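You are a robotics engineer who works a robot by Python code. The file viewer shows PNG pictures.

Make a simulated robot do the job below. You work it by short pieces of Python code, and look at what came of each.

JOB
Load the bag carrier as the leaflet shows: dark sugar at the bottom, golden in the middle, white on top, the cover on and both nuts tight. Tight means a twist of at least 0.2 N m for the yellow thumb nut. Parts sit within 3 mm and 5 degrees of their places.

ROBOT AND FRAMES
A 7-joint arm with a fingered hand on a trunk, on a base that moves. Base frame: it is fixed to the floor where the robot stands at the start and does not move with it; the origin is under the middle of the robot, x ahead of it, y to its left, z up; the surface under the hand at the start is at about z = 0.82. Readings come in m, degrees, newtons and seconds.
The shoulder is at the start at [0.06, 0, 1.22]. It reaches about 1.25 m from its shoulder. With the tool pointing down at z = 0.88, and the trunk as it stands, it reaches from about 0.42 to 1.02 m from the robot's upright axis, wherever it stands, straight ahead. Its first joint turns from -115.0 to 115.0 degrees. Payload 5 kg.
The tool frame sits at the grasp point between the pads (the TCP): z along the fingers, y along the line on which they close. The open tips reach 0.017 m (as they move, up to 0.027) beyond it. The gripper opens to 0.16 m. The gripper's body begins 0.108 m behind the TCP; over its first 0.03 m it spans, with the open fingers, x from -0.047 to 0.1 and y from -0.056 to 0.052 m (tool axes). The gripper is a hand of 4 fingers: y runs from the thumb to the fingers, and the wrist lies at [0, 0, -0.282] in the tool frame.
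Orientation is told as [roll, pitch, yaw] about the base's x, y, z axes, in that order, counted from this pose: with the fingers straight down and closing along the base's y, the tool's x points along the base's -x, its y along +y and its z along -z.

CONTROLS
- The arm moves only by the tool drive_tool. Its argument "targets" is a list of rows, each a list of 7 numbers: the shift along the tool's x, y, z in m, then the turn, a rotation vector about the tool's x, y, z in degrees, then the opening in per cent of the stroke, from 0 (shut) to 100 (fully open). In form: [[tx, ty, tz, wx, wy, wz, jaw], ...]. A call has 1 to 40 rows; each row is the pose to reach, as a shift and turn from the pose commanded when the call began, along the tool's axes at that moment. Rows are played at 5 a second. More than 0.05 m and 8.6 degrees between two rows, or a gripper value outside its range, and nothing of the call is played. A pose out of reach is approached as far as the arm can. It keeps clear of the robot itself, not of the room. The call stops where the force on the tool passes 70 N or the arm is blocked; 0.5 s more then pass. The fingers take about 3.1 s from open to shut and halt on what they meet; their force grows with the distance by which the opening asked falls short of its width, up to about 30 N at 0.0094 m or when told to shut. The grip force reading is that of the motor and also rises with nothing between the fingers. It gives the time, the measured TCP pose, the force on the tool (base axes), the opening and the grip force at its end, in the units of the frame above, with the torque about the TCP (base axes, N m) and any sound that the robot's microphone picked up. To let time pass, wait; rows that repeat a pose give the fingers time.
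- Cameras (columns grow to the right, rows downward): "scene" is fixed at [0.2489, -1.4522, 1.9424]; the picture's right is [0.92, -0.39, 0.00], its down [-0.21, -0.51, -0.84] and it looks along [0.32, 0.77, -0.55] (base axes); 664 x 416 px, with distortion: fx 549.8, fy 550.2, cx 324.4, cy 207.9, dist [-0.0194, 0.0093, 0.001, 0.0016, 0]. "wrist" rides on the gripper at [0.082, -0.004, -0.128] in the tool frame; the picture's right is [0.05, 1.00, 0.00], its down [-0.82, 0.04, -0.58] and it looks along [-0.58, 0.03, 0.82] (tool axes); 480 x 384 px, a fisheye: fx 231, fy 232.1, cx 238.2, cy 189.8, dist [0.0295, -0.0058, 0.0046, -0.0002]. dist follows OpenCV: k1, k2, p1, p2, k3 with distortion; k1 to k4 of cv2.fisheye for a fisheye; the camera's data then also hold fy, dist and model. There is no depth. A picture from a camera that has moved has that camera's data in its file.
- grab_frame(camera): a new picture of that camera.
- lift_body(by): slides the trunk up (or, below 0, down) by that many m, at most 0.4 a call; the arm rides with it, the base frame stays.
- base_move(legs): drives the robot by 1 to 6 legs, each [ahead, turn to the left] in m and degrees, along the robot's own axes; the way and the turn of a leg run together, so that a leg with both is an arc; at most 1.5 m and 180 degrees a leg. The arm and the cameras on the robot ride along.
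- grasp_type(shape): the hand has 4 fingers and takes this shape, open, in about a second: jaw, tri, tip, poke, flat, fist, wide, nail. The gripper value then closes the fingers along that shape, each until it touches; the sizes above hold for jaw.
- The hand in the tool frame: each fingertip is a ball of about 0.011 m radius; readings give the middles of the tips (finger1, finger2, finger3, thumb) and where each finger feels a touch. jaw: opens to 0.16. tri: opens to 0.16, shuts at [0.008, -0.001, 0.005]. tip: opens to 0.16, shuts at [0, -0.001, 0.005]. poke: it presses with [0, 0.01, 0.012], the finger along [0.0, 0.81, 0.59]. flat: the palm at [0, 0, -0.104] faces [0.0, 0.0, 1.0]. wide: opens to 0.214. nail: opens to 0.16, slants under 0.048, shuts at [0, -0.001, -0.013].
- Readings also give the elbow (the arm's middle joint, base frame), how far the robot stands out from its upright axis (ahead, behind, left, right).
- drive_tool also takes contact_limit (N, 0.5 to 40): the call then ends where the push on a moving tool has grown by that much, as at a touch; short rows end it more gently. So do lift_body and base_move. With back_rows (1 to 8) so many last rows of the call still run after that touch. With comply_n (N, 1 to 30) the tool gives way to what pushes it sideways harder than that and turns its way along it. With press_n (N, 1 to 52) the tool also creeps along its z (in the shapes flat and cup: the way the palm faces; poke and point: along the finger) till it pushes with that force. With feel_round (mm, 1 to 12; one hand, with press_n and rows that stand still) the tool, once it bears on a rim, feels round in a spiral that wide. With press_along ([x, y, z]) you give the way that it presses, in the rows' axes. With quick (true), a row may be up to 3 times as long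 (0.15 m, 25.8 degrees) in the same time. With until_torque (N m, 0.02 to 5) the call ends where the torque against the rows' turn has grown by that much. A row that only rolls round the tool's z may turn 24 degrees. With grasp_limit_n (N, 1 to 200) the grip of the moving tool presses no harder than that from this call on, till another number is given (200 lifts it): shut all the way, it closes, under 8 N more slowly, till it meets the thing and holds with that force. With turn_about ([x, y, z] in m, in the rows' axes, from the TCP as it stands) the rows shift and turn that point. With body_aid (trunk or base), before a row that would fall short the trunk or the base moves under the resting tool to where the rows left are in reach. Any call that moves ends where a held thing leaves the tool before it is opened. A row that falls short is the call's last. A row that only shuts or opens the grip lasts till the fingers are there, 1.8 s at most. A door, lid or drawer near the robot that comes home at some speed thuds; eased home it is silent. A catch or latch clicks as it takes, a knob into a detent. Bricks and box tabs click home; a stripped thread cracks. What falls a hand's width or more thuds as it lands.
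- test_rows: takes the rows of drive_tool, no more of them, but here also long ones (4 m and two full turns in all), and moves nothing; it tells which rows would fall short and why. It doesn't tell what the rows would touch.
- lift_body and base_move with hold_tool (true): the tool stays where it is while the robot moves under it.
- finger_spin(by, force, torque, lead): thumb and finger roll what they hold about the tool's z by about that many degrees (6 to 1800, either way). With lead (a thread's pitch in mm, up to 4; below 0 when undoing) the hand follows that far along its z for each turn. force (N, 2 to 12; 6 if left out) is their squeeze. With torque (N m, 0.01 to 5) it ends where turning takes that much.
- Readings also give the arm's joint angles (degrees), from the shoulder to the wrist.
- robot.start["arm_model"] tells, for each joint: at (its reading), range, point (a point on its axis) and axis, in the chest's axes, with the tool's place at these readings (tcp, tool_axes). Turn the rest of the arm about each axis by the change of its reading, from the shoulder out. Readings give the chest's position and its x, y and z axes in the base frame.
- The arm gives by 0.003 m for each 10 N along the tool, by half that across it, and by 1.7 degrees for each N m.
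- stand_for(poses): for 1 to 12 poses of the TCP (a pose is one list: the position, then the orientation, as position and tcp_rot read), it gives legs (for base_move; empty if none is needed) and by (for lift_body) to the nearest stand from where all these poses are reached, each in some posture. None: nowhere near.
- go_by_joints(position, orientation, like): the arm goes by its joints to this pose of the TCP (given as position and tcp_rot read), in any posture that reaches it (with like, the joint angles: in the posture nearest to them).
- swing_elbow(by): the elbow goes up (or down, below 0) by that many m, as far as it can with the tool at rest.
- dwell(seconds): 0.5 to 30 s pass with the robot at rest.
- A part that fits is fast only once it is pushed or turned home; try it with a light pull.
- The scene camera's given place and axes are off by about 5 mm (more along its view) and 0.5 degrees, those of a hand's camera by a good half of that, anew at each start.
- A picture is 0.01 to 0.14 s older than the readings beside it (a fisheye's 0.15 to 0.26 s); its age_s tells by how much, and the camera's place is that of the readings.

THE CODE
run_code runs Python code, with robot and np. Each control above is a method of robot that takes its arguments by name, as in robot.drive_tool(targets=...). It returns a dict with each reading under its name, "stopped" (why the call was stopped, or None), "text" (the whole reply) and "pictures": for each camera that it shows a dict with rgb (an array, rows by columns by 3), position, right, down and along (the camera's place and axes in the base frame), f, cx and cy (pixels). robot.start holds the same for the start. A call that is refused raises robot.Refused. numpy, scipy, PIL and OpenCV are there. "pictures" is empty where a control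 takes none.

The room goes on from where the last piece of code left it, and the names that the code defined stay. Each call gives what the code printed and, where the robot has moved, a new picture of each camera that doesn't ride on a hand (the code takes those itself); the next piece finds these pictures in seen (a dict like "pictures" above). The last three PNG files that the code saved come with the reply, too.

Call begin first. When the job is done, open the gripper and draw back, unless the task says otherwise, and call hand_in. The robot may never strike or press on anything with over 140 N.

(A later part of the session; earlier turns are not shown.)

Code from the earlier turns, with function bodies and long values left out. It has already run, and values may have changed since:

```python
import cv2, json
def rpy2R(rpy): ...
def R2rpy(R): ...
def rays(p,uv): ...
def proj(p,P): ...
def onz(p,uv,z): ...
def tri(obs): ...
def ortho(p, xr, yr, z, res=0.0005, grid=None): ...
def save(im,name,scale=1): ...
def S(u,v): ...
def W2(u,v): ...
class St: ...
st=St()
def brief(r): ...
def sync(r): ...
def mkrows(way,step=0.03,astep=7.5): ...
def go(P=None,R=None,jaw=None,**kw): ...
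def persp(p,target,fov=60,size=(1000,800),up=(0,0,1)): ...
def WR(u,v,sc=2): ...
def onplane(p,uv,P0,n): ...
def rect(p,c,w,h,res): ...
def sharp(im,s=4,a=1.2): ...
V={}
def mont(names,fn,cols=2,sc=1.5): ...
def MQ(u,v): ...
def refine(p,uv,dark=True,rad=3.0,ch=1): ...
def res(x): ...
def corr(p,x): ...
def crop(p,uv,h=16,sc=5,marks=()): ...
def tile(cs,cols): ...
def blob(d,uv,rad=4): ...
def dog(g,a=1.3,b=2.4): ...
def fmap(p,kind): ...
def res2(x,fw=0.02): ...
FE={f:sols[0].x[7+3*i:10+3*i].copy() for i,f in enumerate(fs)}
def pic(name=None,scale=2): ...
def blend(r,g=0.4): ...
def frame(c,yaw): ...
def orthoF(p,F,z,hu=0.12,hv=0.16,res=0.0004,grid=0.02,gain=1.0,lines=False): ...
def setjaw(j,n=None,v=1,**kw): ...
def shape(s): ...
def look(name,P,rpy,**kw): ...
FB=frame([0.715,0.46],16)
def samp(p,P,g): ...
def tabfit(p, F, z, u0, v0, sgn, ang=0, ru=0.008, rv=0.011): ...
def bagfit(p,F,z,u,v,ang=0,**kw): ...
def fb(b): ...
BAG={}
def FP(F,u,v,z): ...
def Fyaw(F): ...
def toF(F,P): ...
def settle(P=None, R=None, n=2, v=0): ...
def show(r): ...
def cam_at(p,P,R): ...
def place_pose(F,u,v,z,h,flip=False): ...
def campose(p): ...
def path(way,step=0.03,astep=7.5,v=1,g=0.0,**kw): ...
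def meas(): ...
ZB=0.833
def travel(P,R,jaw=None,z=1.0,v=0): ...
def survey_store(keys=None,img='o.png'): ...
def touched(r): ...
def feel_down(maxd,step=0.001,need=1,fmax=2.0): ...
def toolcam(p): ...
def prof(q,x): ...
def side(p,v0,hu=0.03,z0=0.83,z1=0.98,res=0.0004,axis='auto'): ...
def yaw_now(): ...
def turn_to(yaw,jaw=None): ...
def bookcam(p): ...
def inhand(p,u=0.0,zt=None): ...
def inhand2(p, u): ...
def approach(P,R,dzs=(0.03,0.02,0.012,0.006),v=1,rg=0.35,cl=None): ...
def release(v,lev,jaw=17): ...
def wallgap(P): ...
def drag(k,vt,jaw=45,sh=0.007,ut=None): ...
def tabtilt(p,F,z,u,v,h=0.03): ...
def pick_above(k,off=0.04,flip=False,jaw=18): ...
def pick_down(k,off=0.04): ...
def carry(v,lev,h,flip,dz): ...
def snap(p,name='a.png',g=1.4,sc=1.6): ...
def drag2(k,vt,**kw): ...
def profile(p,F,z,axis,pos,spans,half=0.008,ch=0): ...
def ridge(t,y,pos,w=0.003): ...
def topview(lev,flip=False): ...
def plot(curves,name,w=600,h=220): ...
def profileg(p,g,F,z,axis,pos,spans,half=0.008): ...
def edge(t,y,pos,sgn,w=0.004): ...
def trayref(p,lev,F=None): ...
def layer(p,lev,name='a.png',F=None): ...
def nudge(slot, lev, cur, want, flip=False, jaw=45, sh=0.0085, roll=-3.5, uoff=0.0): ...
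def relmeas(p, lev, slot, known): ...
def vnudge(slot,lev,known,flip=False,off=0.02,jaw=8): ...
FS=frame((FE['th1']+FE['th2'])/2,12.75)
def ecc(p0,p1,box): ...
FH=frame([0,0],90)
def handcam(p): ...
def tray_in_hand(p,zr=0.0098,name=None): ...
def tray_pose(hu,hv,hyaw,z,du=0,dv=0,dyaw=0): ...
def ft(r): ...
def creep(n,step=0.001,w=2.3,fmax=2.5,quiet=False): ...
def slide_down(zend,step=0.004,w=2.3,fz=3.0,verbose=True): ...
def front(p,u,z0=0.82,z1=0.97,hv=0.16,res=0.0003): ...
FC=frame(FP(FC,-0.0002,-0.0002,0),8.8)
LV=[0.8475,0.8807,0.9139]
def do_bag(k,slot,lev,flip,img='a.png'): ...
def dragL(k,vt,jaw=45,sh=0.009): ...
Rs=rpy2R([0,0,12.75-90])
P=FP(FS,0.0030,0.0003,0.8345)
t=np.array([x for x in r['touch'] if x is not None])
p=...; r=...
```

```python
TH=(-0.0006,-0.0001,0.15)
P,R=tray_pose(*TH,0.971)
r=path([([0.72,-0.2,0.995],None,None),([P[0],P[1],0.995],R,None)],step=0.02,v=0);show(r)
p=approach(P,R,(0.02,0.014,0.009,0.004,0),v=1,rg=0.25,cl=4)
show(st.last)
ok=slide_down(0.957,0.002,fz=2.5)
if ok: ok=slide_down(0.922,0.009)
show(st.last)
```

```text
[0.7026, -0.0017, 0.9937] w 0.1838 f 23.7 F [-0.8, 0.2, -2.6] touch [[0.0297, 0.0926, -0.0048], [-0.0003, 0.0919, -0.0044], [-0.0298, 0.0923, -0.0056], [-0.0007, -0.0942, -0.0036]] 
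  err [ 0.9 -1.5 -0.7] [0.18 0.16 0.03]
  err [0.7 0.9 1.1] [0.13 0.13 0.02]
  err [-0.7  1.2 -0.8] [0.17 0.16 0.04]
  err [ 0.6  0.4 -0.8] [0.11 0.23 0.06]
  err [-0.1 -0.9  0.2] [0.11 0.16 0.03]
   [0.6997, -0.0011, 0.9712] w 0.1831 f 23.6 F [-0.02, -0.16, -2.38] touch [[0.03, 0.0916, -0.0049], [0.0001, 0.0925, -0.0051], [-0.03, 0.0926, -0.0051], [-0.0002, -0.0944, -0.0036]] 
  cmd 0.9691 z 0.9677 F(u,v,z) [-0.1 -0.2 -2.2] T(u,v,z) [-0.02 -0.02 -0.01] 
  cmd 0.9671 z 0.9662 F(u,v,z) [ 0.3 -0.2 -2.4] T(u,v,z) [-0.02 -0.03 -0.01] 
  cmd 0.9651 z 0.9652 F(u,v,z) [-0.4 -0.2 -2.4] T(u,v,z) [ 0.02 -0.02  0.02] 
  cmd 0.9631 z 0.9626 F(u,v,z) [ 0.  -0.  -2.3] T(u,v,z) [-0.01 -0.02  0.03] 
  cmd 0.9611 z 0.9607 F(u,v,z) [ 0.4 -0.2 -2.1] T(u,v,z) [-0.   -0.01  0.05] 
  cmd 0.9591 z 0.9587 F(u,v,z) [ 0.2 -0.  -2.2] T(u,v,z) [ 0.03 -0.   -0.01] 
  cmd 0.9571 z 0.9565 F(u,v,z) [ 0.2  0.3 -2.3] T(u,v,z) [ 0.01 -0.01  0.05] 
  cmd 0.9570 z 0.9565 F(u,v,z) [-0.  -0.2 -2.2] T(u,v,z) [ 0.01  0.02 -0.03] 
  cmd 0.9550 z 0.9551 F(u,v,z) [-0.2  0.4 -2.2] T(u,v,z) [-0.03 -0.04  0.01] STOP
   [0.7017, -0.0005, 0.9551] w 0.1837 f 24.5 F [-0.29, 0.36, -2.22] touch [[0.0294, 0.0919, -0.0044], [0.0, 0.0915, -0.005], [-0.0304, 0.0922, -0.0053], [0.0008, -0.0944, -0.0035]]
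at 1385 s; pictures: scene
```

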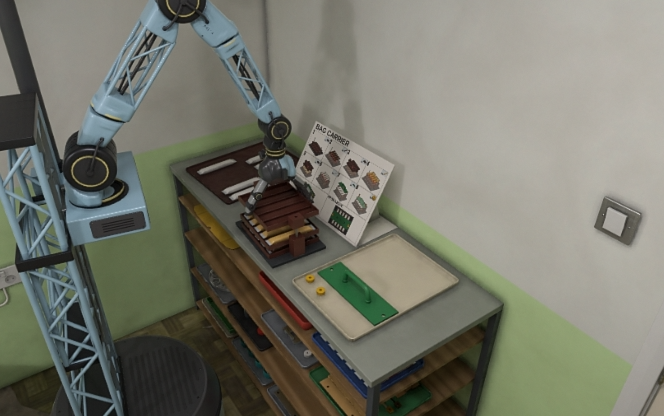

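```python
for i in range(8):
    r=go(st.P-[0,0,0.0007],v=0);r=robot.dwell(seconds=0.5);st.last=r;print('  cmd %.4f'%st.P[2],ft(r))
    if np.linalg.norm(np.array(r['mean force'])+[0,0,2.3])>3: break
show(r)
```

```text
cmd 0.9543 z 0.9537 F(u,v,z) [ 0.2  0.6 -2.5] T(u,v,z) [ 0.05 -0.01  0.  ]
  cmd 0.9536 z 0.9539 F(u,v,z) [ 2.1  0.2 -2.2] T(u,v,z) [-0.   -0.02  0.07]
  cmd 0.9529 z 0.9534 F(u,v,z) [ 0.4  0.1 -2.4] T(u,v,z) [-0.02 -0.02  0.01]
  cmd 0.9522 z 0.9517 F(u,v,z) [ 0.3  0.3 -2.3] T(u,v,z) [0.   0.02 0.01]
  cmd 0.9515 z 0.9490 F(u,v,z) [ 0.7  0.8 -2.3] T(u,v,z) [ 0.04 -0.04  0.03]
  cmd 0.9508 z 0.9491 F(u,v,z) [ 1.  -0.  -2.3] T(u,v,z) [-0.03  0.02  0.  ]
  cmd 0.9501 z 0.9488 F(u,v,z) [ 1.9 -0.2 -2. ] T(u,v,z) [-0.05 -0.04  0.01]
  cmd 0.9494 z 0.9488 F(u,v,z) [ 2.4 -0.4 -2. ] T(u,v,z) [-0.02 -0.02  0.02]
   [0.7006, -0.0, 0.9488] w 0.1837 f 23.7 F [2.42, 0.01, -2.01] touch [[0.0297, 0.0919, -0.0053], [0.0005, 0.0919, -0.0051], [-0.03, 0.0917, -0.0051], [-0.0001, -0.0944, -0.0045]]
at 1393 s; pictures: scene
```

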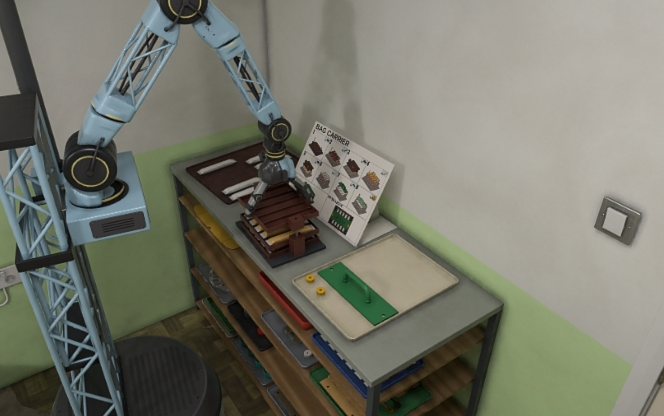

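```python
go(st.P+FC[1]*0.0004,v=0);st.last=robot.dwell(seconds=0.5)
ok=slide_down(0.921,0.005)
if ok: ok=slide_down(0.908,0.001,fz=2.5)
show(st.last);print(toF(FC,st.P),R2rpy(st.R))
```

```text
cmd 0.9444 z 0.9439 F(u,v,z) [-0.  -0.1 -2.1] T(u,v,z) [-0.01  0.02 -0.03] 
  cmd 0.9394 z 0.9392 F(u,v,z) [ 0.3 -0.  -2.6] T(u,v,z) [0.02 0.02 0.01] 
  cmd 0.9344 z 0.9327 F(u,v,z) [ 2.   0.  -1.6] T(u,v,z) [-0.02  0.03  0.03] 
  cmd 0.9294 z 0.9274 F(u,v,z) [-0.1  0.1 -2.3] T(u,v,z) [0.03 0.04 0.02] 
  cmd 0.9244 z 0.9224 F(u,v,z) [-0.1 -0.3 -2.7] T(u,v,z) [0.02 0.02 0.  ] 
  cmd 0.9210 z 0.9193 F(u,v,z) [ 0.1  0.4 -2.3] T(u,v,z) [ 0.01 -0.02 -0.01] 
  cmd 0.9200 z 0.9189 F(u,v,z) [ 0.1 -0.3 -2.4] T(u,v,z) [ 0.03 -0.    0.  ] 
  cmd 0.9190 z 0.9190 F(u,v,z) [ 0.4  0.4 -2.4] T(u,v,z) [ 0.02 -0.    0.  ] 
  cmd 0.9180 z 0.9187 F(u,v,z) [ 0.2  0.  -2.2] T(u,v,z) [0.01 0.05 0.  ] 
  cmd 0.9170 z 0.9183 F(u,v,z) [-0.2 -0.3 -2.3] T(u,v,z) [ 0.01 -0.    0.01] 
  cmd 0.9160 z 0.9164 F(u,v,z) [-0.2 -0.  -1.4] T(u,v,z) [-0.02  0.02 -0.01] 
  cmd 0.9150 z 0.9160 F(u,v,z) [-0.5 -0.3  3.1] T(u,v,z) [0.03 0.1  0.06] 
   [0.7021, 0.0005, 0.916] w 0.184 f 24.1 F [-0.47, -0.42, 3.07] touch [[0.0301, 0.0915, -0.0056], [0.0, 0.0917, -0.0051], [-0.0299, 0.0917, -0.0051], [0.0006, -0.0946, -0.0038]] 
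[ 0.0014 -0.0001  0.915 ] [ -0.0087   0.0083 -81.3479]
at 1410 s; pictures: scene
```

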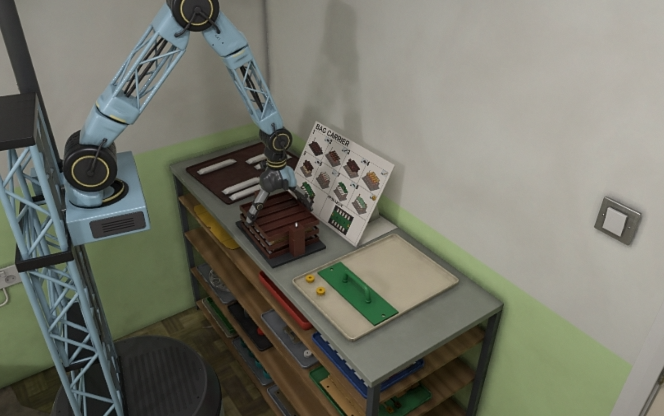

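```python
go(st.P+[0,0,0.0008],v=0)
r=setjaw(95,8,v=0);show(r)
r=go(st.P+[0,0,0.03],step=0.005,v=0,contact_limit=4);show(r)
go([st.P[0]-0.02,st.P[1],1.06],step=0.015,v=0)
shape('jaw');turn_to(8.8)
pb=topview(2);print(trayref(pb,2));save(orthoF(pb,FC,LV[2],0.11,0.15,gain=1.5,res=0.0004,grid=0.02),'c.png')
go(FP(FC,-0.02,0.02,1.06),rpy2R([0,0,8.8]),v=0)
travel(FP(FB,-0.1,-0.08,1.03),rpy2R([0,0,16]),100)
p=survey_store(img=None)
do_bag('B4',0,2,False,'a.png')
do_bag('B1',-2,2,False,'b.png')
```

```text
[0.7021, 0.0008, 0.9149] w 0.2053 f 0.0 F [-0.05, 0.1, 0.59] touch None 
   [0.7009, 0.0006, 0.9462] w 0.2053 f 0.0 F [-0.1, 0.3, 1.1] touch None 
(array([0.0013, 0.0014]), array([0.0011, 0.0011, 0.0014, 0.0014]))
F2 u -74.3 v 101.5 ang 0.7 len 171.2 q 60 
F4 u -70.4 v -91.5 ang 0.5 len 171.0 q 61 
F7 u -71.2 v -144.2 ang 0.5 len 171.5 q 40 
B1 u 127.2 v 54.5 ang 1.0 len 172.3 q 42 
B4 u 129.4 v -8.1 ang -0.6 len 172.2 q 45 
  sees B4 u 129.4 v -7.6 ang -0.6 len 172.8 q 52
  sees B4 u 129.5 v -9.3 ang -0.5 len 172.5 q 51
   [0.8403, 0.4885, 0.8427] w 0.029 f 0.0 F [-0.3, 0.2, -0.1] touch None 
   [0.8404, 0.4884, 0.8431] w 0.0227 f 4.9 F [-0.05, -0.09, 0.25] touch [[0.0307, 0.0132, 0.0079], [0.0004, 0.0137, 0.0089], [-0.0299, 0.0125, 0.0074], [0.0006, -0.0132, 0.0071]] 
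   [0.8414, 0.4894, 0.8902] w 0.0226 f 5.1 F [0.17, -0.12, -0.45] touch [[0.0296, 0.013, 0.0088], [0.0003, 0.0129, 0.0082], [-0.0302, 0.0129, 0.0083], [0.0003, -0.0131, 0.006]] 
  in hand u -0.3 v -0.1 ang 0.4 len 171.3 q 26 zt 9.6
   [0.7008, -0.0002, 0.9331] w 0.0223 f 5.2 F [0.08, -0.28, -0.38] touch [[0.03, 0.0117, 0.0076], [-0.0002, 0.0121, 0.0079], [-0.0305, 0.0134, 0.0078], [0.0, -0.0142, 0.0068]] 
  off [ 0.4 -0.4 -0.7] [-0.   0.1  8.3]
   [0.7009, -0.0002, 0.9333] w 0.0253 f 0.0 F [0.2, 0.28, -0.19] touch None 
  lies u 1.2 v -1.9 ang -0.2 len 173.0 q 76 | dv -1.9
  sees B1 u 127.4 v 54.4 ang 0.7 len 173.3 q 51
  sees B1 u 125.2 v 55.1 ang 0.6 len 172.5 q 53
   [0.7821, 0.5371, 0.8435] w 0.0268 f 0.0 F [-0.5, -0.3, 0.2] touch [None, None, None, [0.0053, -0.0294, 0.0183]] 
   [0.782, 0.5368, 0.8435] w 0.0204 f 5.2 F [0.3, -0.46, 1.36] touch [[0.0299, 0.0137, 0.0078], [0.0, 0.0136, 0.0092], [-0.0298, 0.0132, 0.0078], [0.0004, -0.0167, 0.0092]] 
   [0.7823, 0.536, 0.8909] w 0.0204 f 5.2 F [-0.21, -0.16, -0.1] touch [[0.03, 0.0134, 0.0084], [-0.0012, 0.013, 0.0091], [-0.0304, 0.0118, 0.0076], [0.0003, -0.0141, 0.007]] 
  in hand u 42.0 v -0.4 ang -0.3 len 171.5 q 32 zt 11.8
   [0.6727, -0.0901, 0.9361] w 0.0232 f 5.8 F [0.18, -0.4, 1.93] touch [[0.03, 0.0127, 0.007], [-0.0009, 0.0127, 0.0078], [-0.0298, 0.0124, 0.0081], [-0.0003, -0.0172, 0.0085]] 
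  off [0.5 0.1 0.6] [-0.2  0.   9. ]
   [0.6727, -0.09, 0.9358] w 0.0259 f 0.1 F [-0.19, 0.25, 1.43] touch [None, None, None, [0.0004, -0.0244, 0.0152]] 
  lies u 1.5 v -82.2 ang 0.1 len 173.3 q 71 | dv 1.6
at 1498 s; pictures: scene, c.png, a.png, b.png
```

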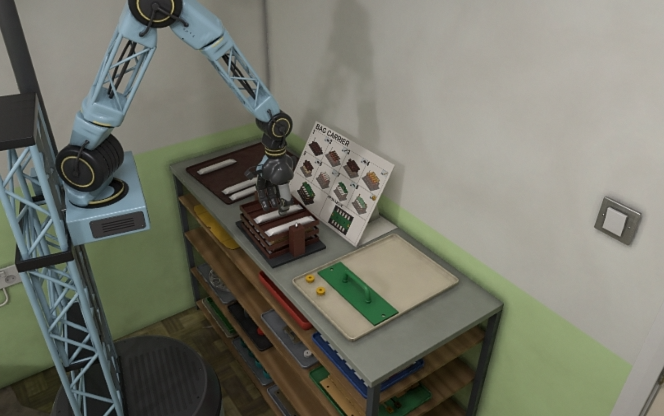

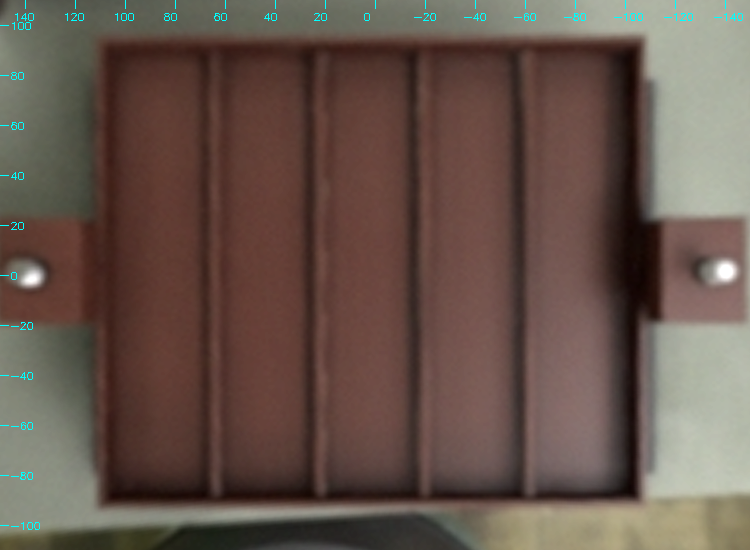

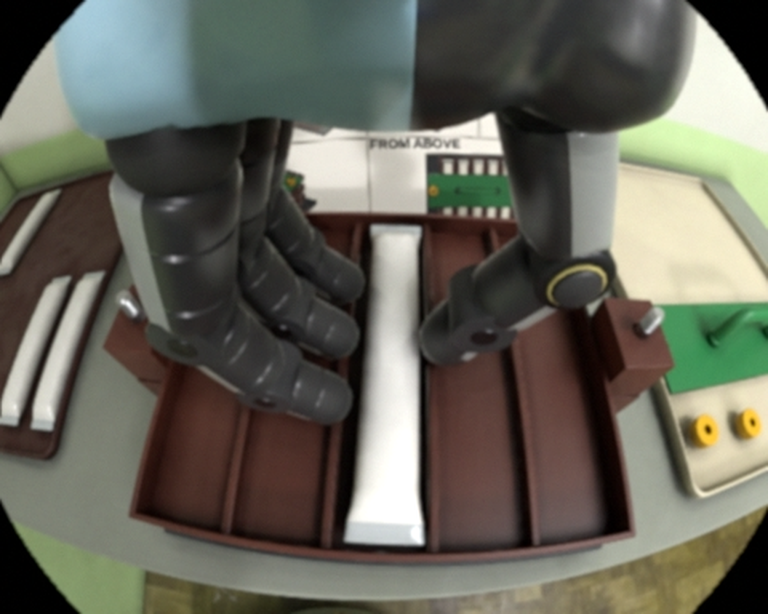

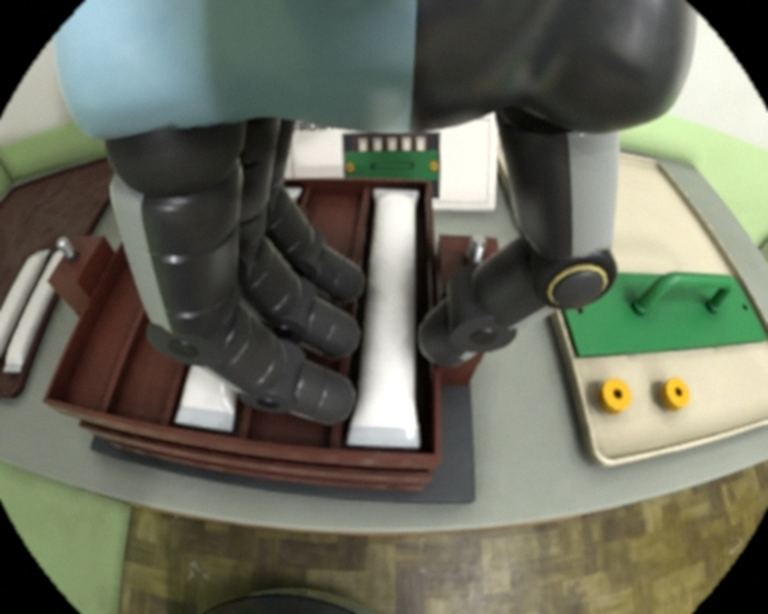

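```python
LV[2]=0.9150
do_bag('F2',2,2,True,'a.png')
travel(FP(FB,-0.1,-0.05,1.01),rpy2R([0,0,-164]),45)
dragL('F4',-0.01);dragL('F7',-0.085)
go(FP(FB,0.0,-0.03,1.0),rpy2R([0,0,-164]),v=0);setjaw(80,8,v=0);Pm,Rm,p,r=meas()
save(orthoF(p,frame(FP(FB,0.03,0,0),16),ZB,0.22,0.19,gain=1.3,res=0.0007,grid=None),'o.png')
for k in BAG:
    b=BAG[k];n=bagfit(p,FB,ZB,b[0],b[1],b[2]);print(k,fb(n));BAG[k]=n
```

```text
sees F2 u -75.4 v 100.5 ang 0.5 len 171.8 q 52
  sees F2 u -75.3 v 101.6 ang 0.4 len 172.8 q 48
   [0.6527, 0.5488, 0.844] w 0.0273 f 0.1 F [-0.3, -1.0, 1.1] touch [None, None, None, [0.0002, -0.0302, 0.0189]] 
   [0.6528, 0.5487, 0.8443] w 0.0211 f 4.9 F [0.17, -0.42, 0.3] touch [[0.0298, 0.0125, 0.0086], [-0.0006, 0.0137, 0.0095], [-0.0297, 0.013, 0.0076], [-0.0003, -0.0135, 0.0071]] 
   [0.6523, 0.5491, 0.8918] w 0.0213 f 4.6 F [0.1, -0.33, -0.31] touch [[0.03, 0.0131, 0.0082], [0.0, 0.0122, 0.0087], [-0.0301, 0.0127, 0.0081], [0.0003, -0.0135, 0.0071]] 
  in hand u 41.4 v -0.4 ang -0.4 len 171.3 q 36 zt 10.9
   [0.7281, 0.0881, 0.9376] w 0.0218 f 4.9 F [-0.27, 0.14, 0.15] touch [[0.0305, 0.0129, 0.0083], [0.0002, 0.0133, 0.0078], [-0.0293, 0.0137, 0.0081], [-0.0004, -0.0148, 0.0075]] 
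  off [ 1.1 -0.8  1. ] [   0.1    0.  -170.9]
   [0.7281, 0.0881, 0.9377] w 0.0267 f 0.0 F [0.03, -0.37, 0.5] touch [None, None, None, [0.0001, -0.0261, 0.0167]] 
  lies u 0.1 v 81.9 ang -0.2 len 172.8 q 49 | dv -1.9
   [0.6619, 0.3883, 0.8625] w 0.0714 f 0.1 F [0.23, -0.15, 2.53] touch [[0.0311, 0.0436, 0.0155], [0.0018, 0.0447, 0.0176], [-0.0293, 0.0459, 0.0169], None] 
   [0.6405, 0.4679, 0.8632] w 0.0713 f 0.1 F [0.6, -1.3, 1.3] touch [None, None, [-0.0338, 0.0462, 0.0181], None] 
   [0.6762, 0.3373, 0.8617] w 0.0716 f 0.0 F [-0.3, -0.86, 2.87] touch [[0.0297, 0.0428, 0.0151], [-0.0001, 0.0448, 0.0162], [-0.0307, 0.0453, 0.0169], None] 
   [0.6616, 0.3921, 0.8611] w 0.0718 f 0.1 F [-0.4, -1.7, 4.2] touch [[0.0303, 0.0452, 0.017], [0.0006, 0.0431, 0.0159], [-0.0298, 0.0442, 0.0172], None] 
F4 u -73.4 v -9.5 ang 0.7 len 172.2 q 51
F7 u -73.2 v -85.0 ang 0.3 len 172.3 q 48
at 1575 s; pictures: scene, a.png, o.png
```

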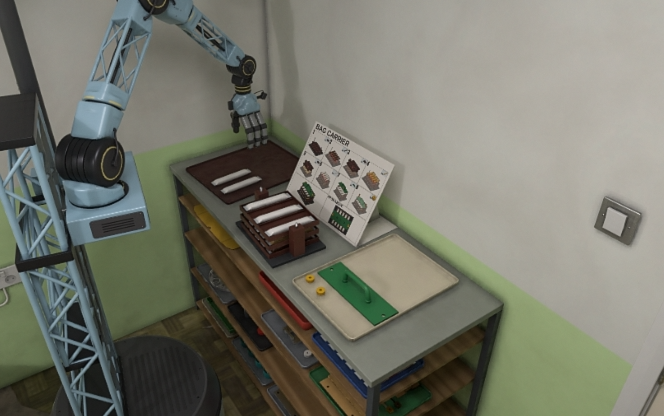

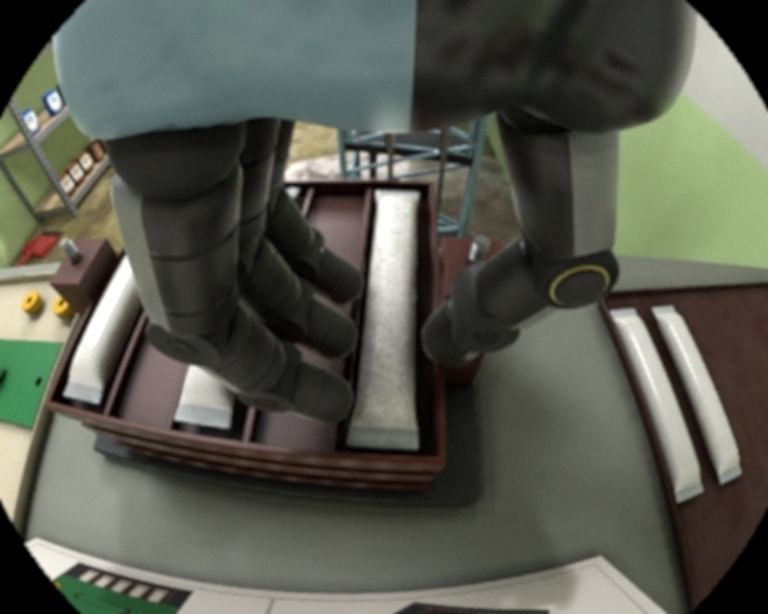

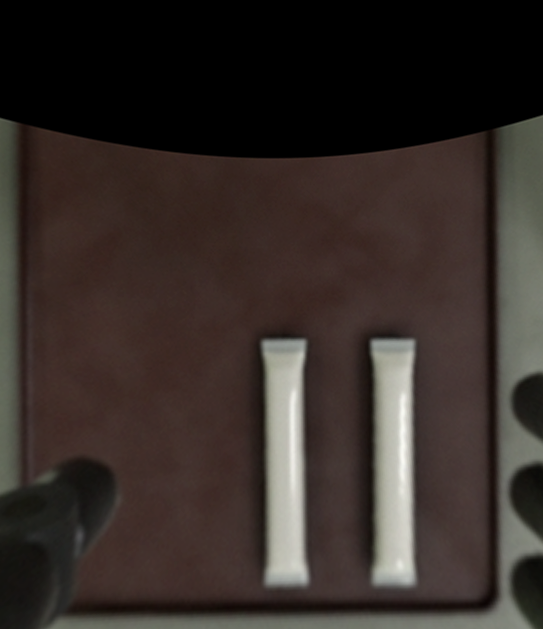

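```python
do_bag('F4',1,2,True,'b.png')
do_bag('F7',-1,2,False,'c.png')
pb=topview(2);o2=layer(pb,2,'a.png')
```

```text
sees F4 u -73.6 v -9.0 ang 0.7 len 172.0 q 59
  sees F4 u -73.4 v -9.8 ang 0.7 len 172.3 q 55
   [0.6725, 0.4351, 0.8441] w 0.0296 f 0.0 F [0.2, -0.1, 0.9] touch None 
   [0.6724, 0.435, 0.8443] w 0.0238 f 5.5 F [-0.23, 0.19, 0.15] touch [[0.03, 0.012, 0.0081], [0.0003, 0.0119, 0.0085], [-0.0298, 0.0128, 0.0077], [-0.0001, -0.0144, 0.0061]] 
   [0.6716, 0.4361, 0.8915] w 0.0238 f 5.2 F [-0.21, -0.07, -0.04] touch [[0.0302, 0.0132, 0.0081], [0.0, 0.0121, 0.0079], [-0.0291, 0.0116, 0.0077], [0.0003, -0.0136, 0.0058]] 
  in hand u 26.1 v -0.1 ang 0.3 len 171.3 q 40 zt 10.9
   [0.7182, 0.0434, 0.9395] w 0.0237 f 5.0 F [-0.23, 0.09, -0.23] touch [[0.0299, 0.0123, 0.0075], [-0.0008, 0.0118, 0.0081], [-0.0302, 0.0127, 0.008], [-0.0003, -0.0129, 0.006]] 
  off [-0.7 -1.   0.4] [  -0.2    0.2 -171.5]
   [0.7182, 0.0434, 0.9397] w 0.0263 f 0.1 F [0.01, 0.25, 0.07] touch None 
  lies u -0.0 v 40.6 ang -0.5 len 172.5 q 58 | dv -1.3
  sees F7 u -71.5 v -83.9 ang 0.2 len 172.8 q 62
  sees F7 u -71.0 v -84.7 ang 0.2 len 173.2 q 60
   [0.6451, 0.3555, 0.8427] w 0.0283 f 0.0 F [1.1, -0.5, -0.5] touch None 
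   [0.6449, 0.355, 0.8429] w 0.0215 f 5.0 F [0.02, -0.05, 0.29] touch [[0.0299, 0.0132, 0.0089], [0.0, 0.0128, 0.0089], [-0.0303, 0.0134, 0.0078], [0.0, -0.0135, 0.0078]] 
   [0.6455, 0.3562, 0.8915] w 0.0215 f 4.8 F [0.0, -0.42, -0.74] touch [[0.0302, 0.0136, 0.0084], [-0.0001, 0.0128, 0.0081], [-0.0303, 0.0136, 0.0089], [-0.0001, -0.0136, 0.0072]] 
  in hand u 24.3 v -0.1 ang -0.1 len 171.3 q 54 zt 9.2
   [0.6824, -0.0457, 0.9392] w 0.0211 f 5.2 F [-0.05, -0.13, -0.28] touch [[0.0293, 0.0109, 0.0074], [0.0004, 0.0133, 0.0093], [-0.0299, 0.0126, 0.0081], [0.0001, -0.0135, 0.007]] 
  off [-1.3  0.3  0.5] [ 0.2 -0.1  8.8]
   [0.6824, -0.0457, 0.9394] w 0.0253 f 0.1 F [0.19, 0.17, -0.16] touch None 
  lies u -0.5 v -41.4 ang 0.3 len 173.3 q 80 | dv 0.5
 dividers dv [-0.8 -0.2  0.2  1. ] lugs u [0.9 0.6]
  slot   83: du 1.0 dv -0.9 ang -0.3 len 171.3 q 71
  slot   41: du 0.8 dv -1.2 ang -0.6 len 171.3 q 69
  slot    0: du -0.8 dv -1.5 ang -0.2 len 171.3 q 70
  slot  -41: du -2.0 dv -0.3 ang 0.3 len 171.0 q 72
  slot  -83: du -0.9 dv -1.8 ang 0.7 len 171.3 q 78
at 1648 s; pictures: scene, b.png, c.png, a.png
```

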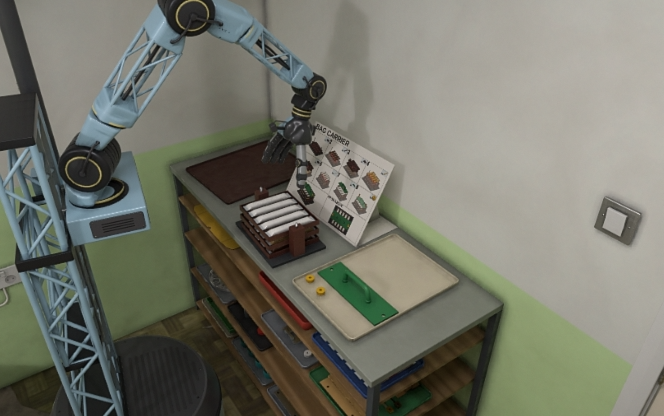

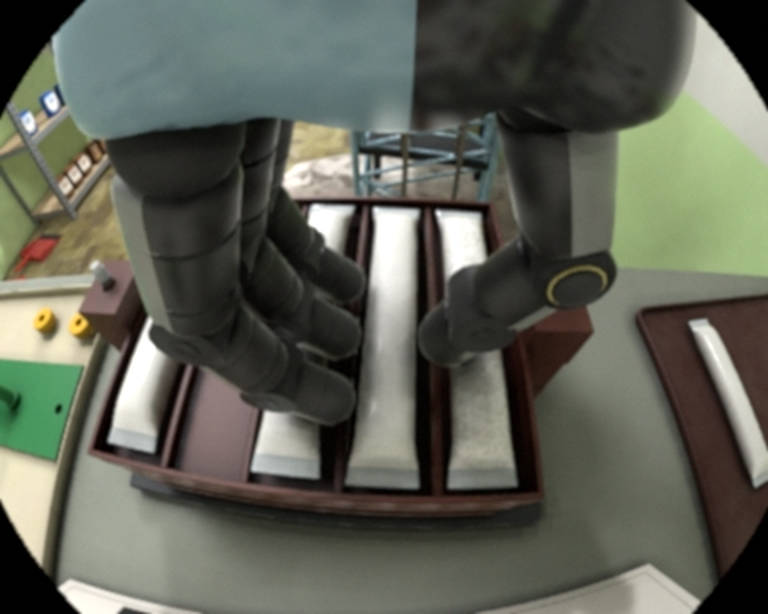

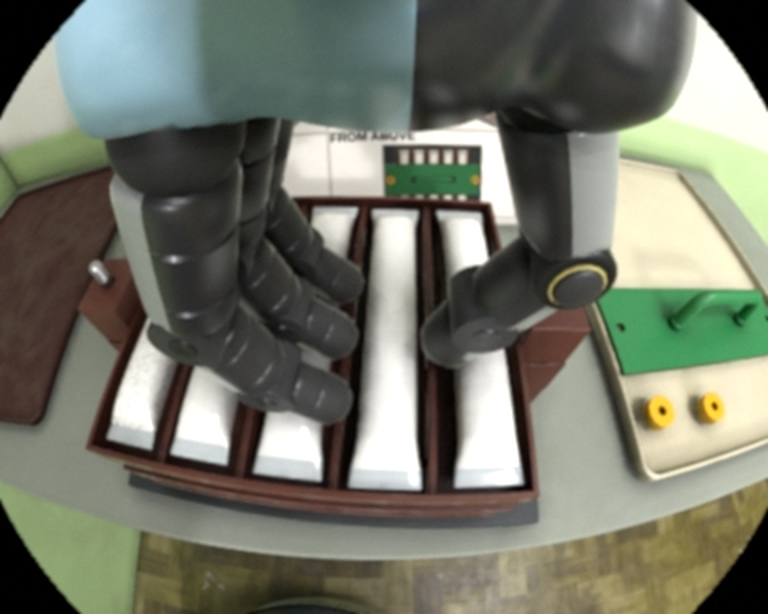

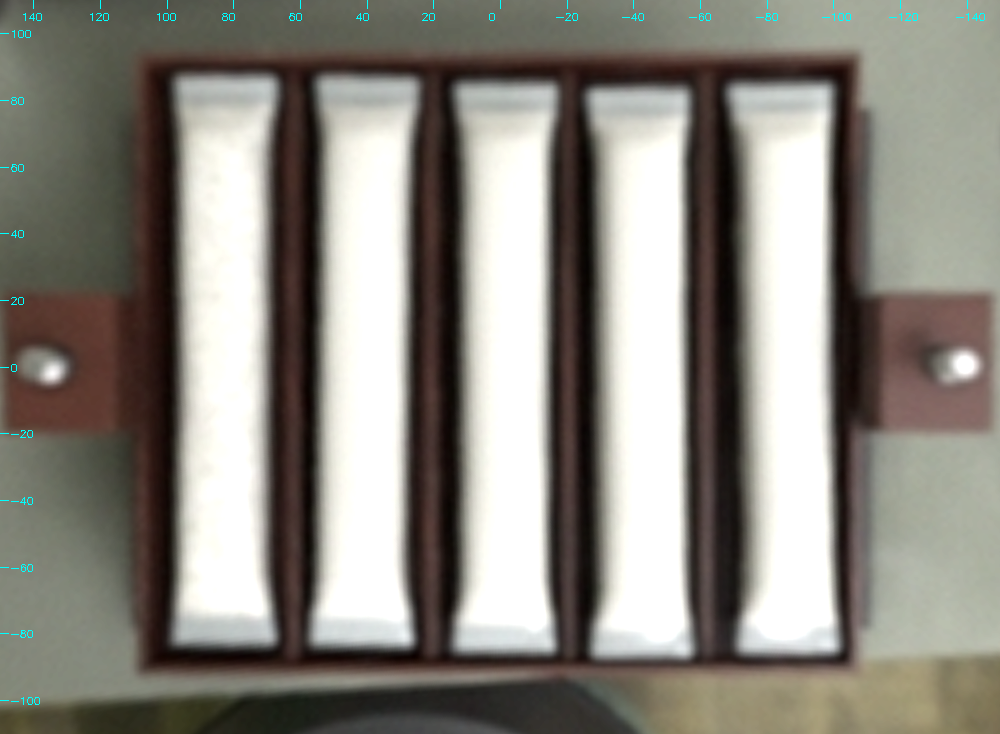

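```python
known=o2.copy()
p=vnudge(0,2,known,flip=False,off=0.0)
p=vnudge(-1,2,known,flip=False,off=0.015)
p=vnudge(-2,2,known,flip=False,off=0.04)
pb=topview(2);o2=layer(pb,2,'a.png')
```

```text
[0.6996, -0.0034, 0.9374] w 0.0129 f 0.0 F [-0.06, 0.9, 2.77] touch [[0.0299, 0.0114, 0.0127], [0.0003, 0.0115, 0.0141], [-0.0294, 0.0107, 0.0126], None] 
   now [-1.  -1.7  0. ] q 75 (4, 2) [0, 1, 2] 2.77
   now [-0.8 -0.9 -0.3] q 78 (4, 2) [0, 2, 3] 2.37
   now [-0.6 -0.9 -0.3] q 80 (4, 2) [0, 2, 3] 0.79
   now [ 0.2  0.3 -0.2] q 76 (4, 2) [0, 2, 3] 1.18
   left at [0.3 0.2 0. ]
   [0.689, -0.0455, 0.9349] w 0.0133 f 0.0 F [-0.41, 0.39, 1.46] touch [[0.0304, 0.0109, 0.0141], [-0.0001, 0.011, 0.0134], [-0.0301, 0.0113, 0.0143], [-0.0001, -0.0114, 0.0126]] 
   now [-2.3 -0.8  0.5] q 77 (3, 2) [0, 1, 2, 3] 1.46
   now [-0.7  0.1  0.2] q 72 (3, 2) [0, 1, 3] 2.62
   now [-0.7  0.2  0.3] q 66 (3, 2) [0, 1, 2, 3] 2.96
   now [ 0.  -0.1  0.3] q 74 (3, 2) [0, 1, 2, 3] 3.23
   left at [ 1.3  0.2 -0.8]
   [0.6729, -0.0908, 0.9382] w 0.0125 f 0.0 F [-1.15, 0.33, 3.8] touch [None, None, None, [-0.0008, -0.0214, 0.0189]] 
   now [-0.1 -2.   0.8] q 77 (2, 1) [3] 3.8
   now [-0.2 -1.8  0.8] q 71 (2, 1) [3] 2.92
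   now [-0.2 -0.1 -0.6] q 70 (2, 1) [3] 0.32
   left at [-0.3 -0.3 -0.5]
 dividers dv [-0.2  0.3  0.5  0.8] lugs u [1.2 1.3]
  slot   83: du 1.0 dv -0.8 ang -0.2 len 171.8 q 73
  slot   41: du 0.8 dv -1.0 ang -0.6 len 171.8 q 71
  slot    0: du -0.0 dv 0.0 ang -0.1 len 171.8 q 71
  slot  -41: du -0.2 dv 0.9 ang -0.8 len 171.8 q 74
  slot  -83: du -1.2 dv 0.3 ang -0.6 len 171.8 q 79
at 1725 s; pictures: scene, a.png
```

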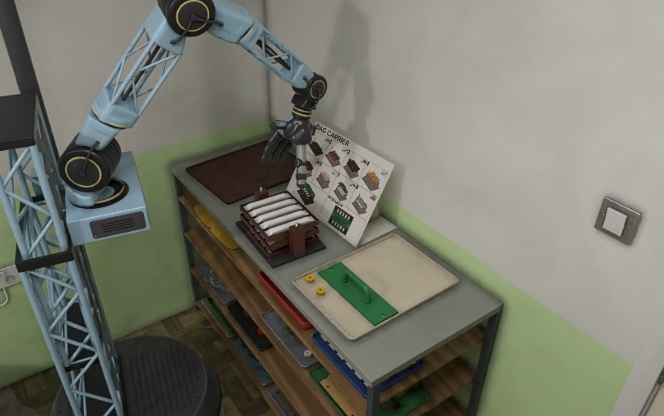

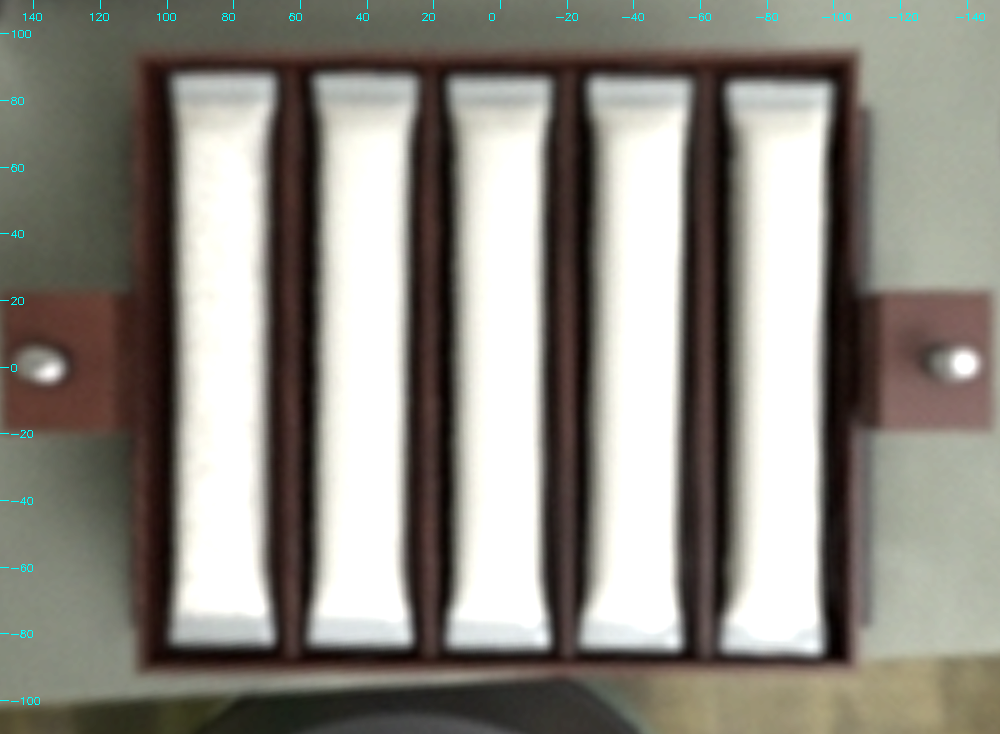

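```python
go([0.68,-0.05,1.08],rpy2R([0,0,8.8]),v=0)
FV=frame((FE['ch1']+FE['ch2'])/2,12.6)
go(FP(FV,-0.13,0.0,1.03),rpy2R([0,0,12.6]),v=0)
look('h1',FP(FV,-0.10,0.0,0.915),[0,-30,12.6])
def frontF(p,F,u,z0,z1,hv,res=0.0003,v0=0,g=1.3):
    T,Z=np.meshgrid(np.arange(hv,-hv,-res)+v0,np.arange(z1,z0,-res))
    P=F[0]+u*F[1]+T.ravel()[:,None]*F[2];P[:,2]=Z.ravel();uv=proj(p,P).astype(np.float32)
    im=np.clip(cv2.remap(p['rgb'],uv[:,0].reshape(T.shape),uv[:,1].reshape(T.shape),cv2.INTER_CUBIC)*g,0,255).astype(np.uint8)
    for z in np.arange(z0+0.005,z1,0.005 if res<0.0002 else 0.01):
        cv2.putText(im,'-%d'%round(z*1000),(0,int((z1-z)/res)+3),0,0.33,(0,255,255),1);cv2.putText(im,'-',(im.shape[1]//2,int((z1-z)/res)+3),0,0.33,(0,255,255),1)
    for v in np.arange(-np.floor(hv/0.01)*0.01,hv,0.02 if res>0.0002 else 0.01): cv2.putText(im,'|%d'%round(v*1000),(int((hv-v)/res)-1,10),0,0.33,(0,255,255),1)
    return im
save(np.vstack([frontF(V['h1'],FV,0,0.815,0.895,0.15),frontF(V['k5'],FV,0,0.815,0.895,0.15)]),'a.png')
FN=frame(FE['nut2'],12.6)
save(np.hstack([frontF(V[k],FN,0,0.81,0.86,0.03,0.0001) for k in ('h1','k5')]),'b.png')
snap(V['h1'],'c.png',1.0)
```

```text
time_s 1731.7 | position [0.7229, -0.3788, 0.9165] | tcp_rot [0.3, -29.8, 12.8] | wrist_force [0.0, 0.7, -0.1] | wrist_torque [-0.03, -0.02, -0.01] | grip_width 0.1601 | finger_force 0.1 | stopped: None
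at 1732 s; pictures: scene, a.png, b.png, c.png
```

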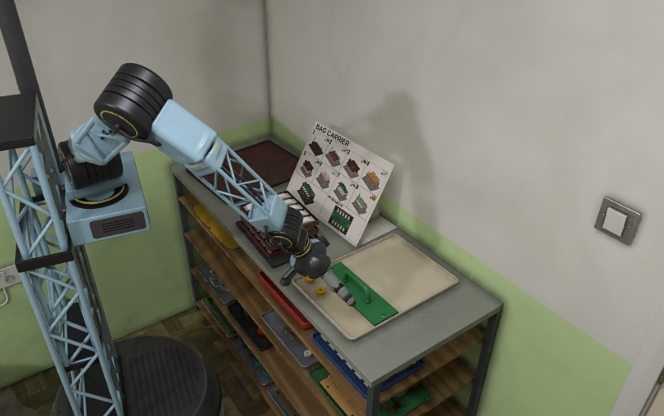

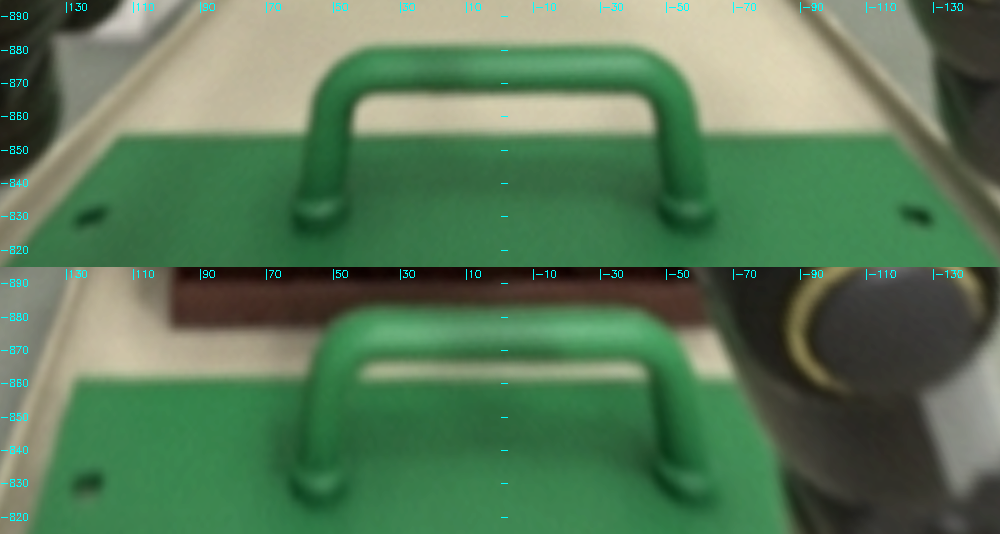

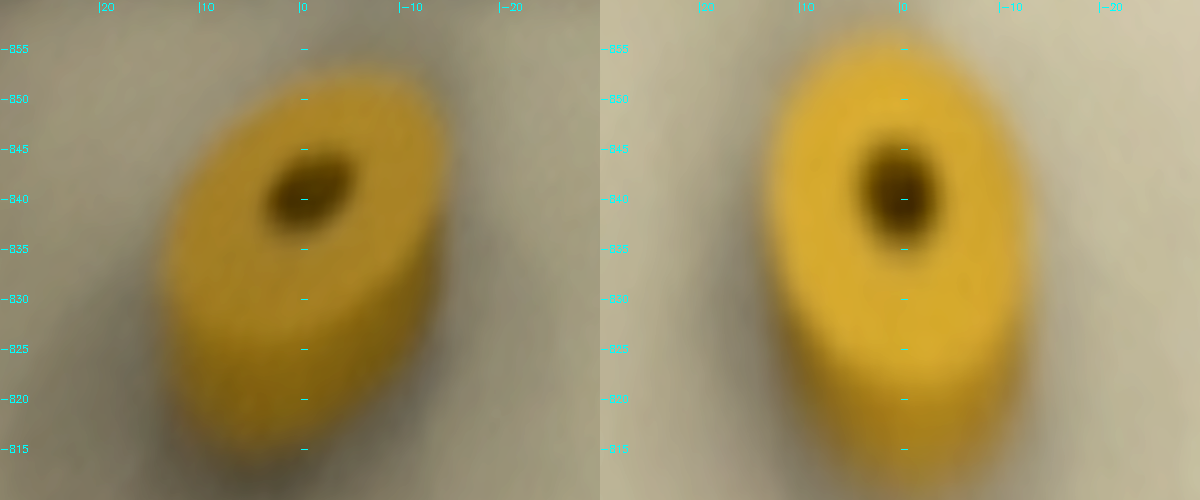

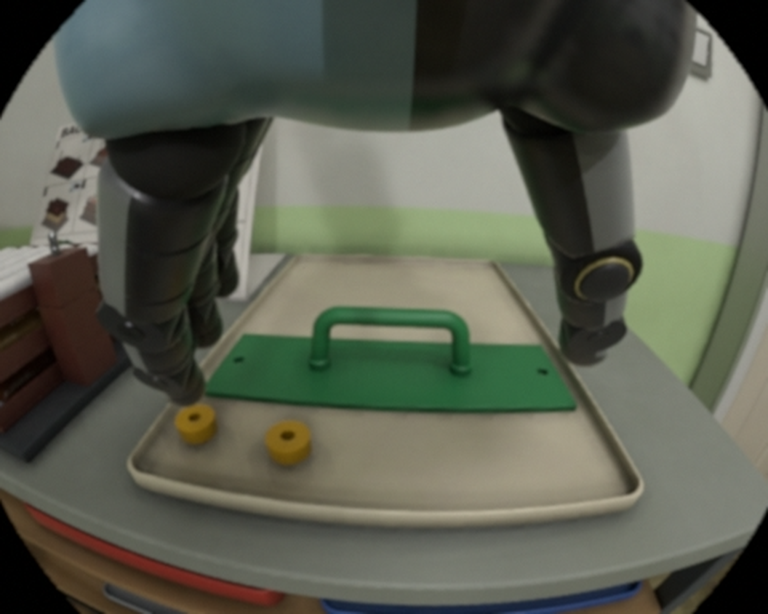

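```python
go(FP(FV,-0.10,0.0,1.0),rpy2R([0,0,12.6]),40,v=0)
r=robot.swing_elbow(by=0.1);print(r['elbow'])
Rv=rpy2R([0,0,12.6-90])
go(FP(FV,0,0.002,0.99),Rv,25,v=0);setjaw(25,6,v=0)
P=FP(FV,0.001,0.002,0.878)
p=approach(P,Rv,(0.09,0.06,0.04,0.025),v=1)
q=bookcam(p)
for v in (0.124,-0.124):
    uv,s=blob(fmap(p,'ch'),proj(q,FP(FV,0,v,0.828))[0],5)
    print(v,s,None if uv is None else toF(FV,onz(q,[uv],0.828)[0]))
save(orthoF(q,FV,0.829,0.06,0.16,gain=1.3,res=0.0003,grid=0.02),'b.png');snap(p,g=1.1)
```

```text
[0.4236, -0.2245, 1.6012]
  err [ 0.4  2.1 -2.8] [ 0.33 -0.07  0.1 ]
  err [ 1.1 -0.1 -0. ] [ 0.4  -0.05  0.11]
  err [-0.4 -1.6  0.3] [-0.13  0.13 -0.33]
  err [ 0.3 -1.5  1. ] [-0.12  0.16 -0.29]
0.124 0 None
-0.124 13.002927672897194 [ 0.0012 -0.1241  0.828 ]
at 1744 s; pictures: scene, b.png, a.png
```

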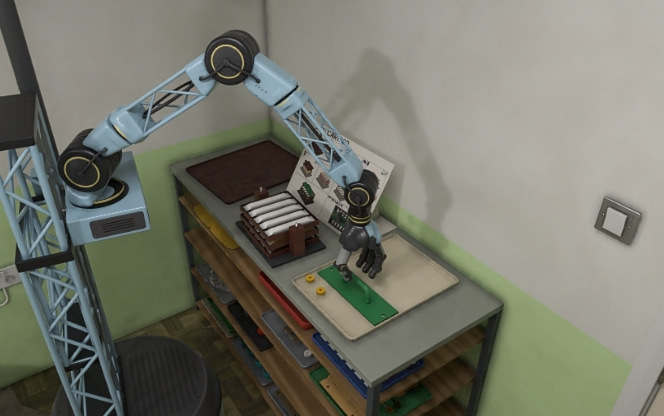

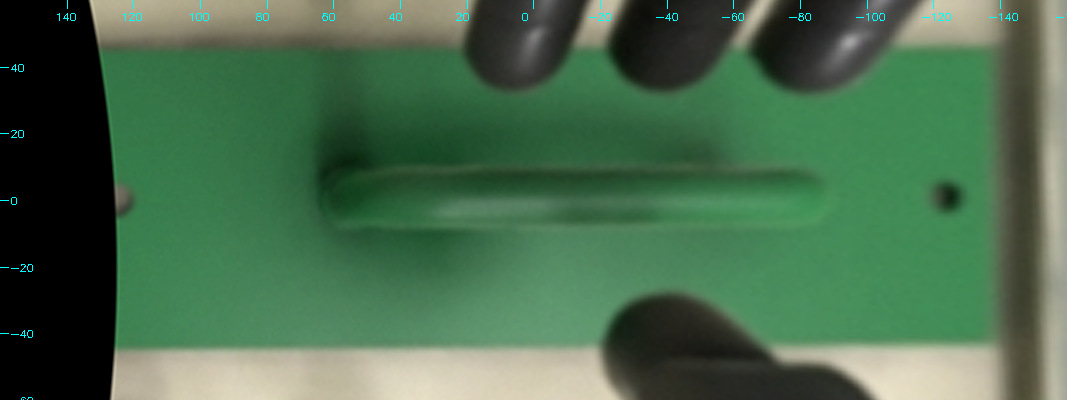

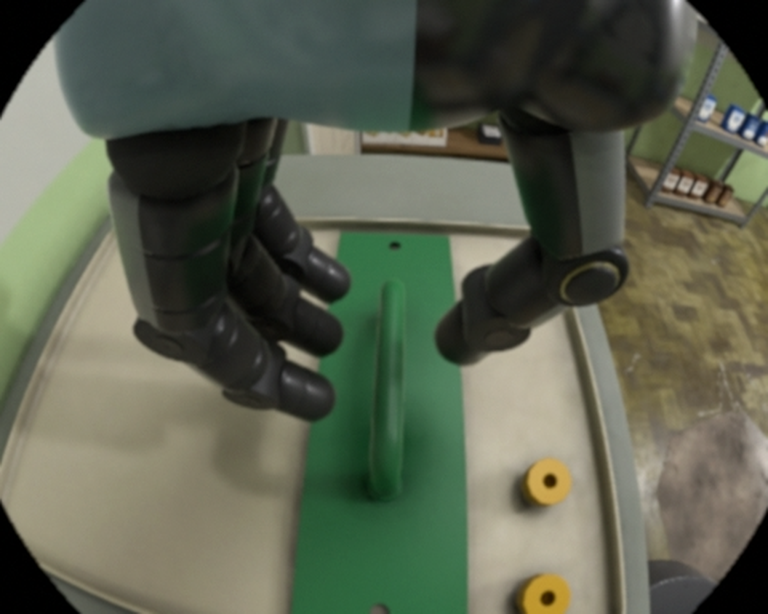

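```python
Rv=rpy2R([0,0,12.75-90]);P=FP(FV,0.0015,0.004,0.8782)
r=go(P,Rv,step=0.004,contact_limit=4,v=0);show(r)
r=setjaw(0,9,v=0,grasp_limit_n=6);show(r)
r=setjaw(0,4,v=0,grasp_limit_n=18);show(r);print(r['fingertips'])
def cover_in_hand(p,zp,name=None):
    q=handcam(p);f=p['rgb'].astype(float);g=f[:,:,1]-f[:,:,0]
    uv,s=blob(fmap(p,'ch'),proj(q,FP(FH,0,-0.128,zp))[0],6);hf=toF(FH,onz(q,[uv],zp)[0])
    E={}
    for su in(1,-1):
        for sp in ((0.07,0.10),(-0.125,-0.105)):
            E[su,sp]=edge(*profileg(q,g,FH,zp,'u',su*0.045,[sp],0.01),su*0.045,-su,0.006)
    print(' far hole',(hf*1e3).round(1),'edges',{k:round(float(v)*1e3,1) for k,v in E.items()})
    if name: save(orthoF(q,FH,zp,0.06,0.16,gain=1.3,res=0.0003,grid=0.02),name)
p=pic();cover_in_hand(p,-0.0502,'b.png')
r=go(st.P+[0,0,0.04],step=0.005,v=0);r=robot.dwell(seconds=1.5);show(r);print(r['wrist_torque'])
p=pic();cover_in_hand(p,-0.0502,'c.png')
save(np.clip(robot.grab_frame(camera='scene')['pictures']['scene']['rgb'][220:340,300:420]*1.2,0,255).astype(np.uint8),'s.png',5)
```

```text
[0.8186, -0.3516, 0.8787] w 0.0397 f 0.0 F [-0.1, 0.5, 0.3] touch None 
   [0.8185, -0.3515, 0.879] w 0.0105 f 6.4 F [-0.09, -0.02, 0.16] touch [[0.0297, 0.0062, 0.0069], [-0.0001, 0.0062, 0.006], [-0.0298, 0.0049, 0.0068], [-0.0007, -0.0083, 0.0055]] 
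   [0.8186, -0.3515, 0.8787] w 0.0104 f 17.8 F [-0.09, -0.33, -0.06] touch [[0.0301, 0.0056, 0.005], [0.0005, 0.0064, 0.0048], [-0.0289, 0.0048, 0.0053], [-0.0002, -0.0082, 0.0043]] 
[[0.0298, 0.0149, 0.0057], [0.0007, 0.0142, 0.0064], [-0.0302, 0.0143, 0.0055], [0.0, -0.0185, 0.0043]]
 far hole [  -2.  -129.3  -50.2] edges {(1, (0.07, 0.1)): 45.2, (1, (-0.125, -0.105)): 42.1, (-1, (0.07, 0.1)): -45.1, (-1, (-0.125, -0.105)): -46.2}
   [0.8181, -0.3519, 0.9199] w 0.0104 f 17.6 F [0.16, 0.11, -1.69] touch [[0.03, 0.0051, 0.0051], [-0.0001, 0.0062, 0.0047], [-0.0308, 0.0054, 0.0061], [-0.0003, -0.0081, 0.0047]] 
[0.01, 0.01, 0.03]
 far hole [  -1.6 -126.6  -50.2] edges {(1, (0.07, 0.1)): 44.7, (1, (-0.125, -0.105)): 42.0, (-1, (0.07, 0.1)): -45.9, (-1, (-0.125, -0.105)): -46.1}
at 1753 s; pictures: scene, b.png, c.png, s.png
```

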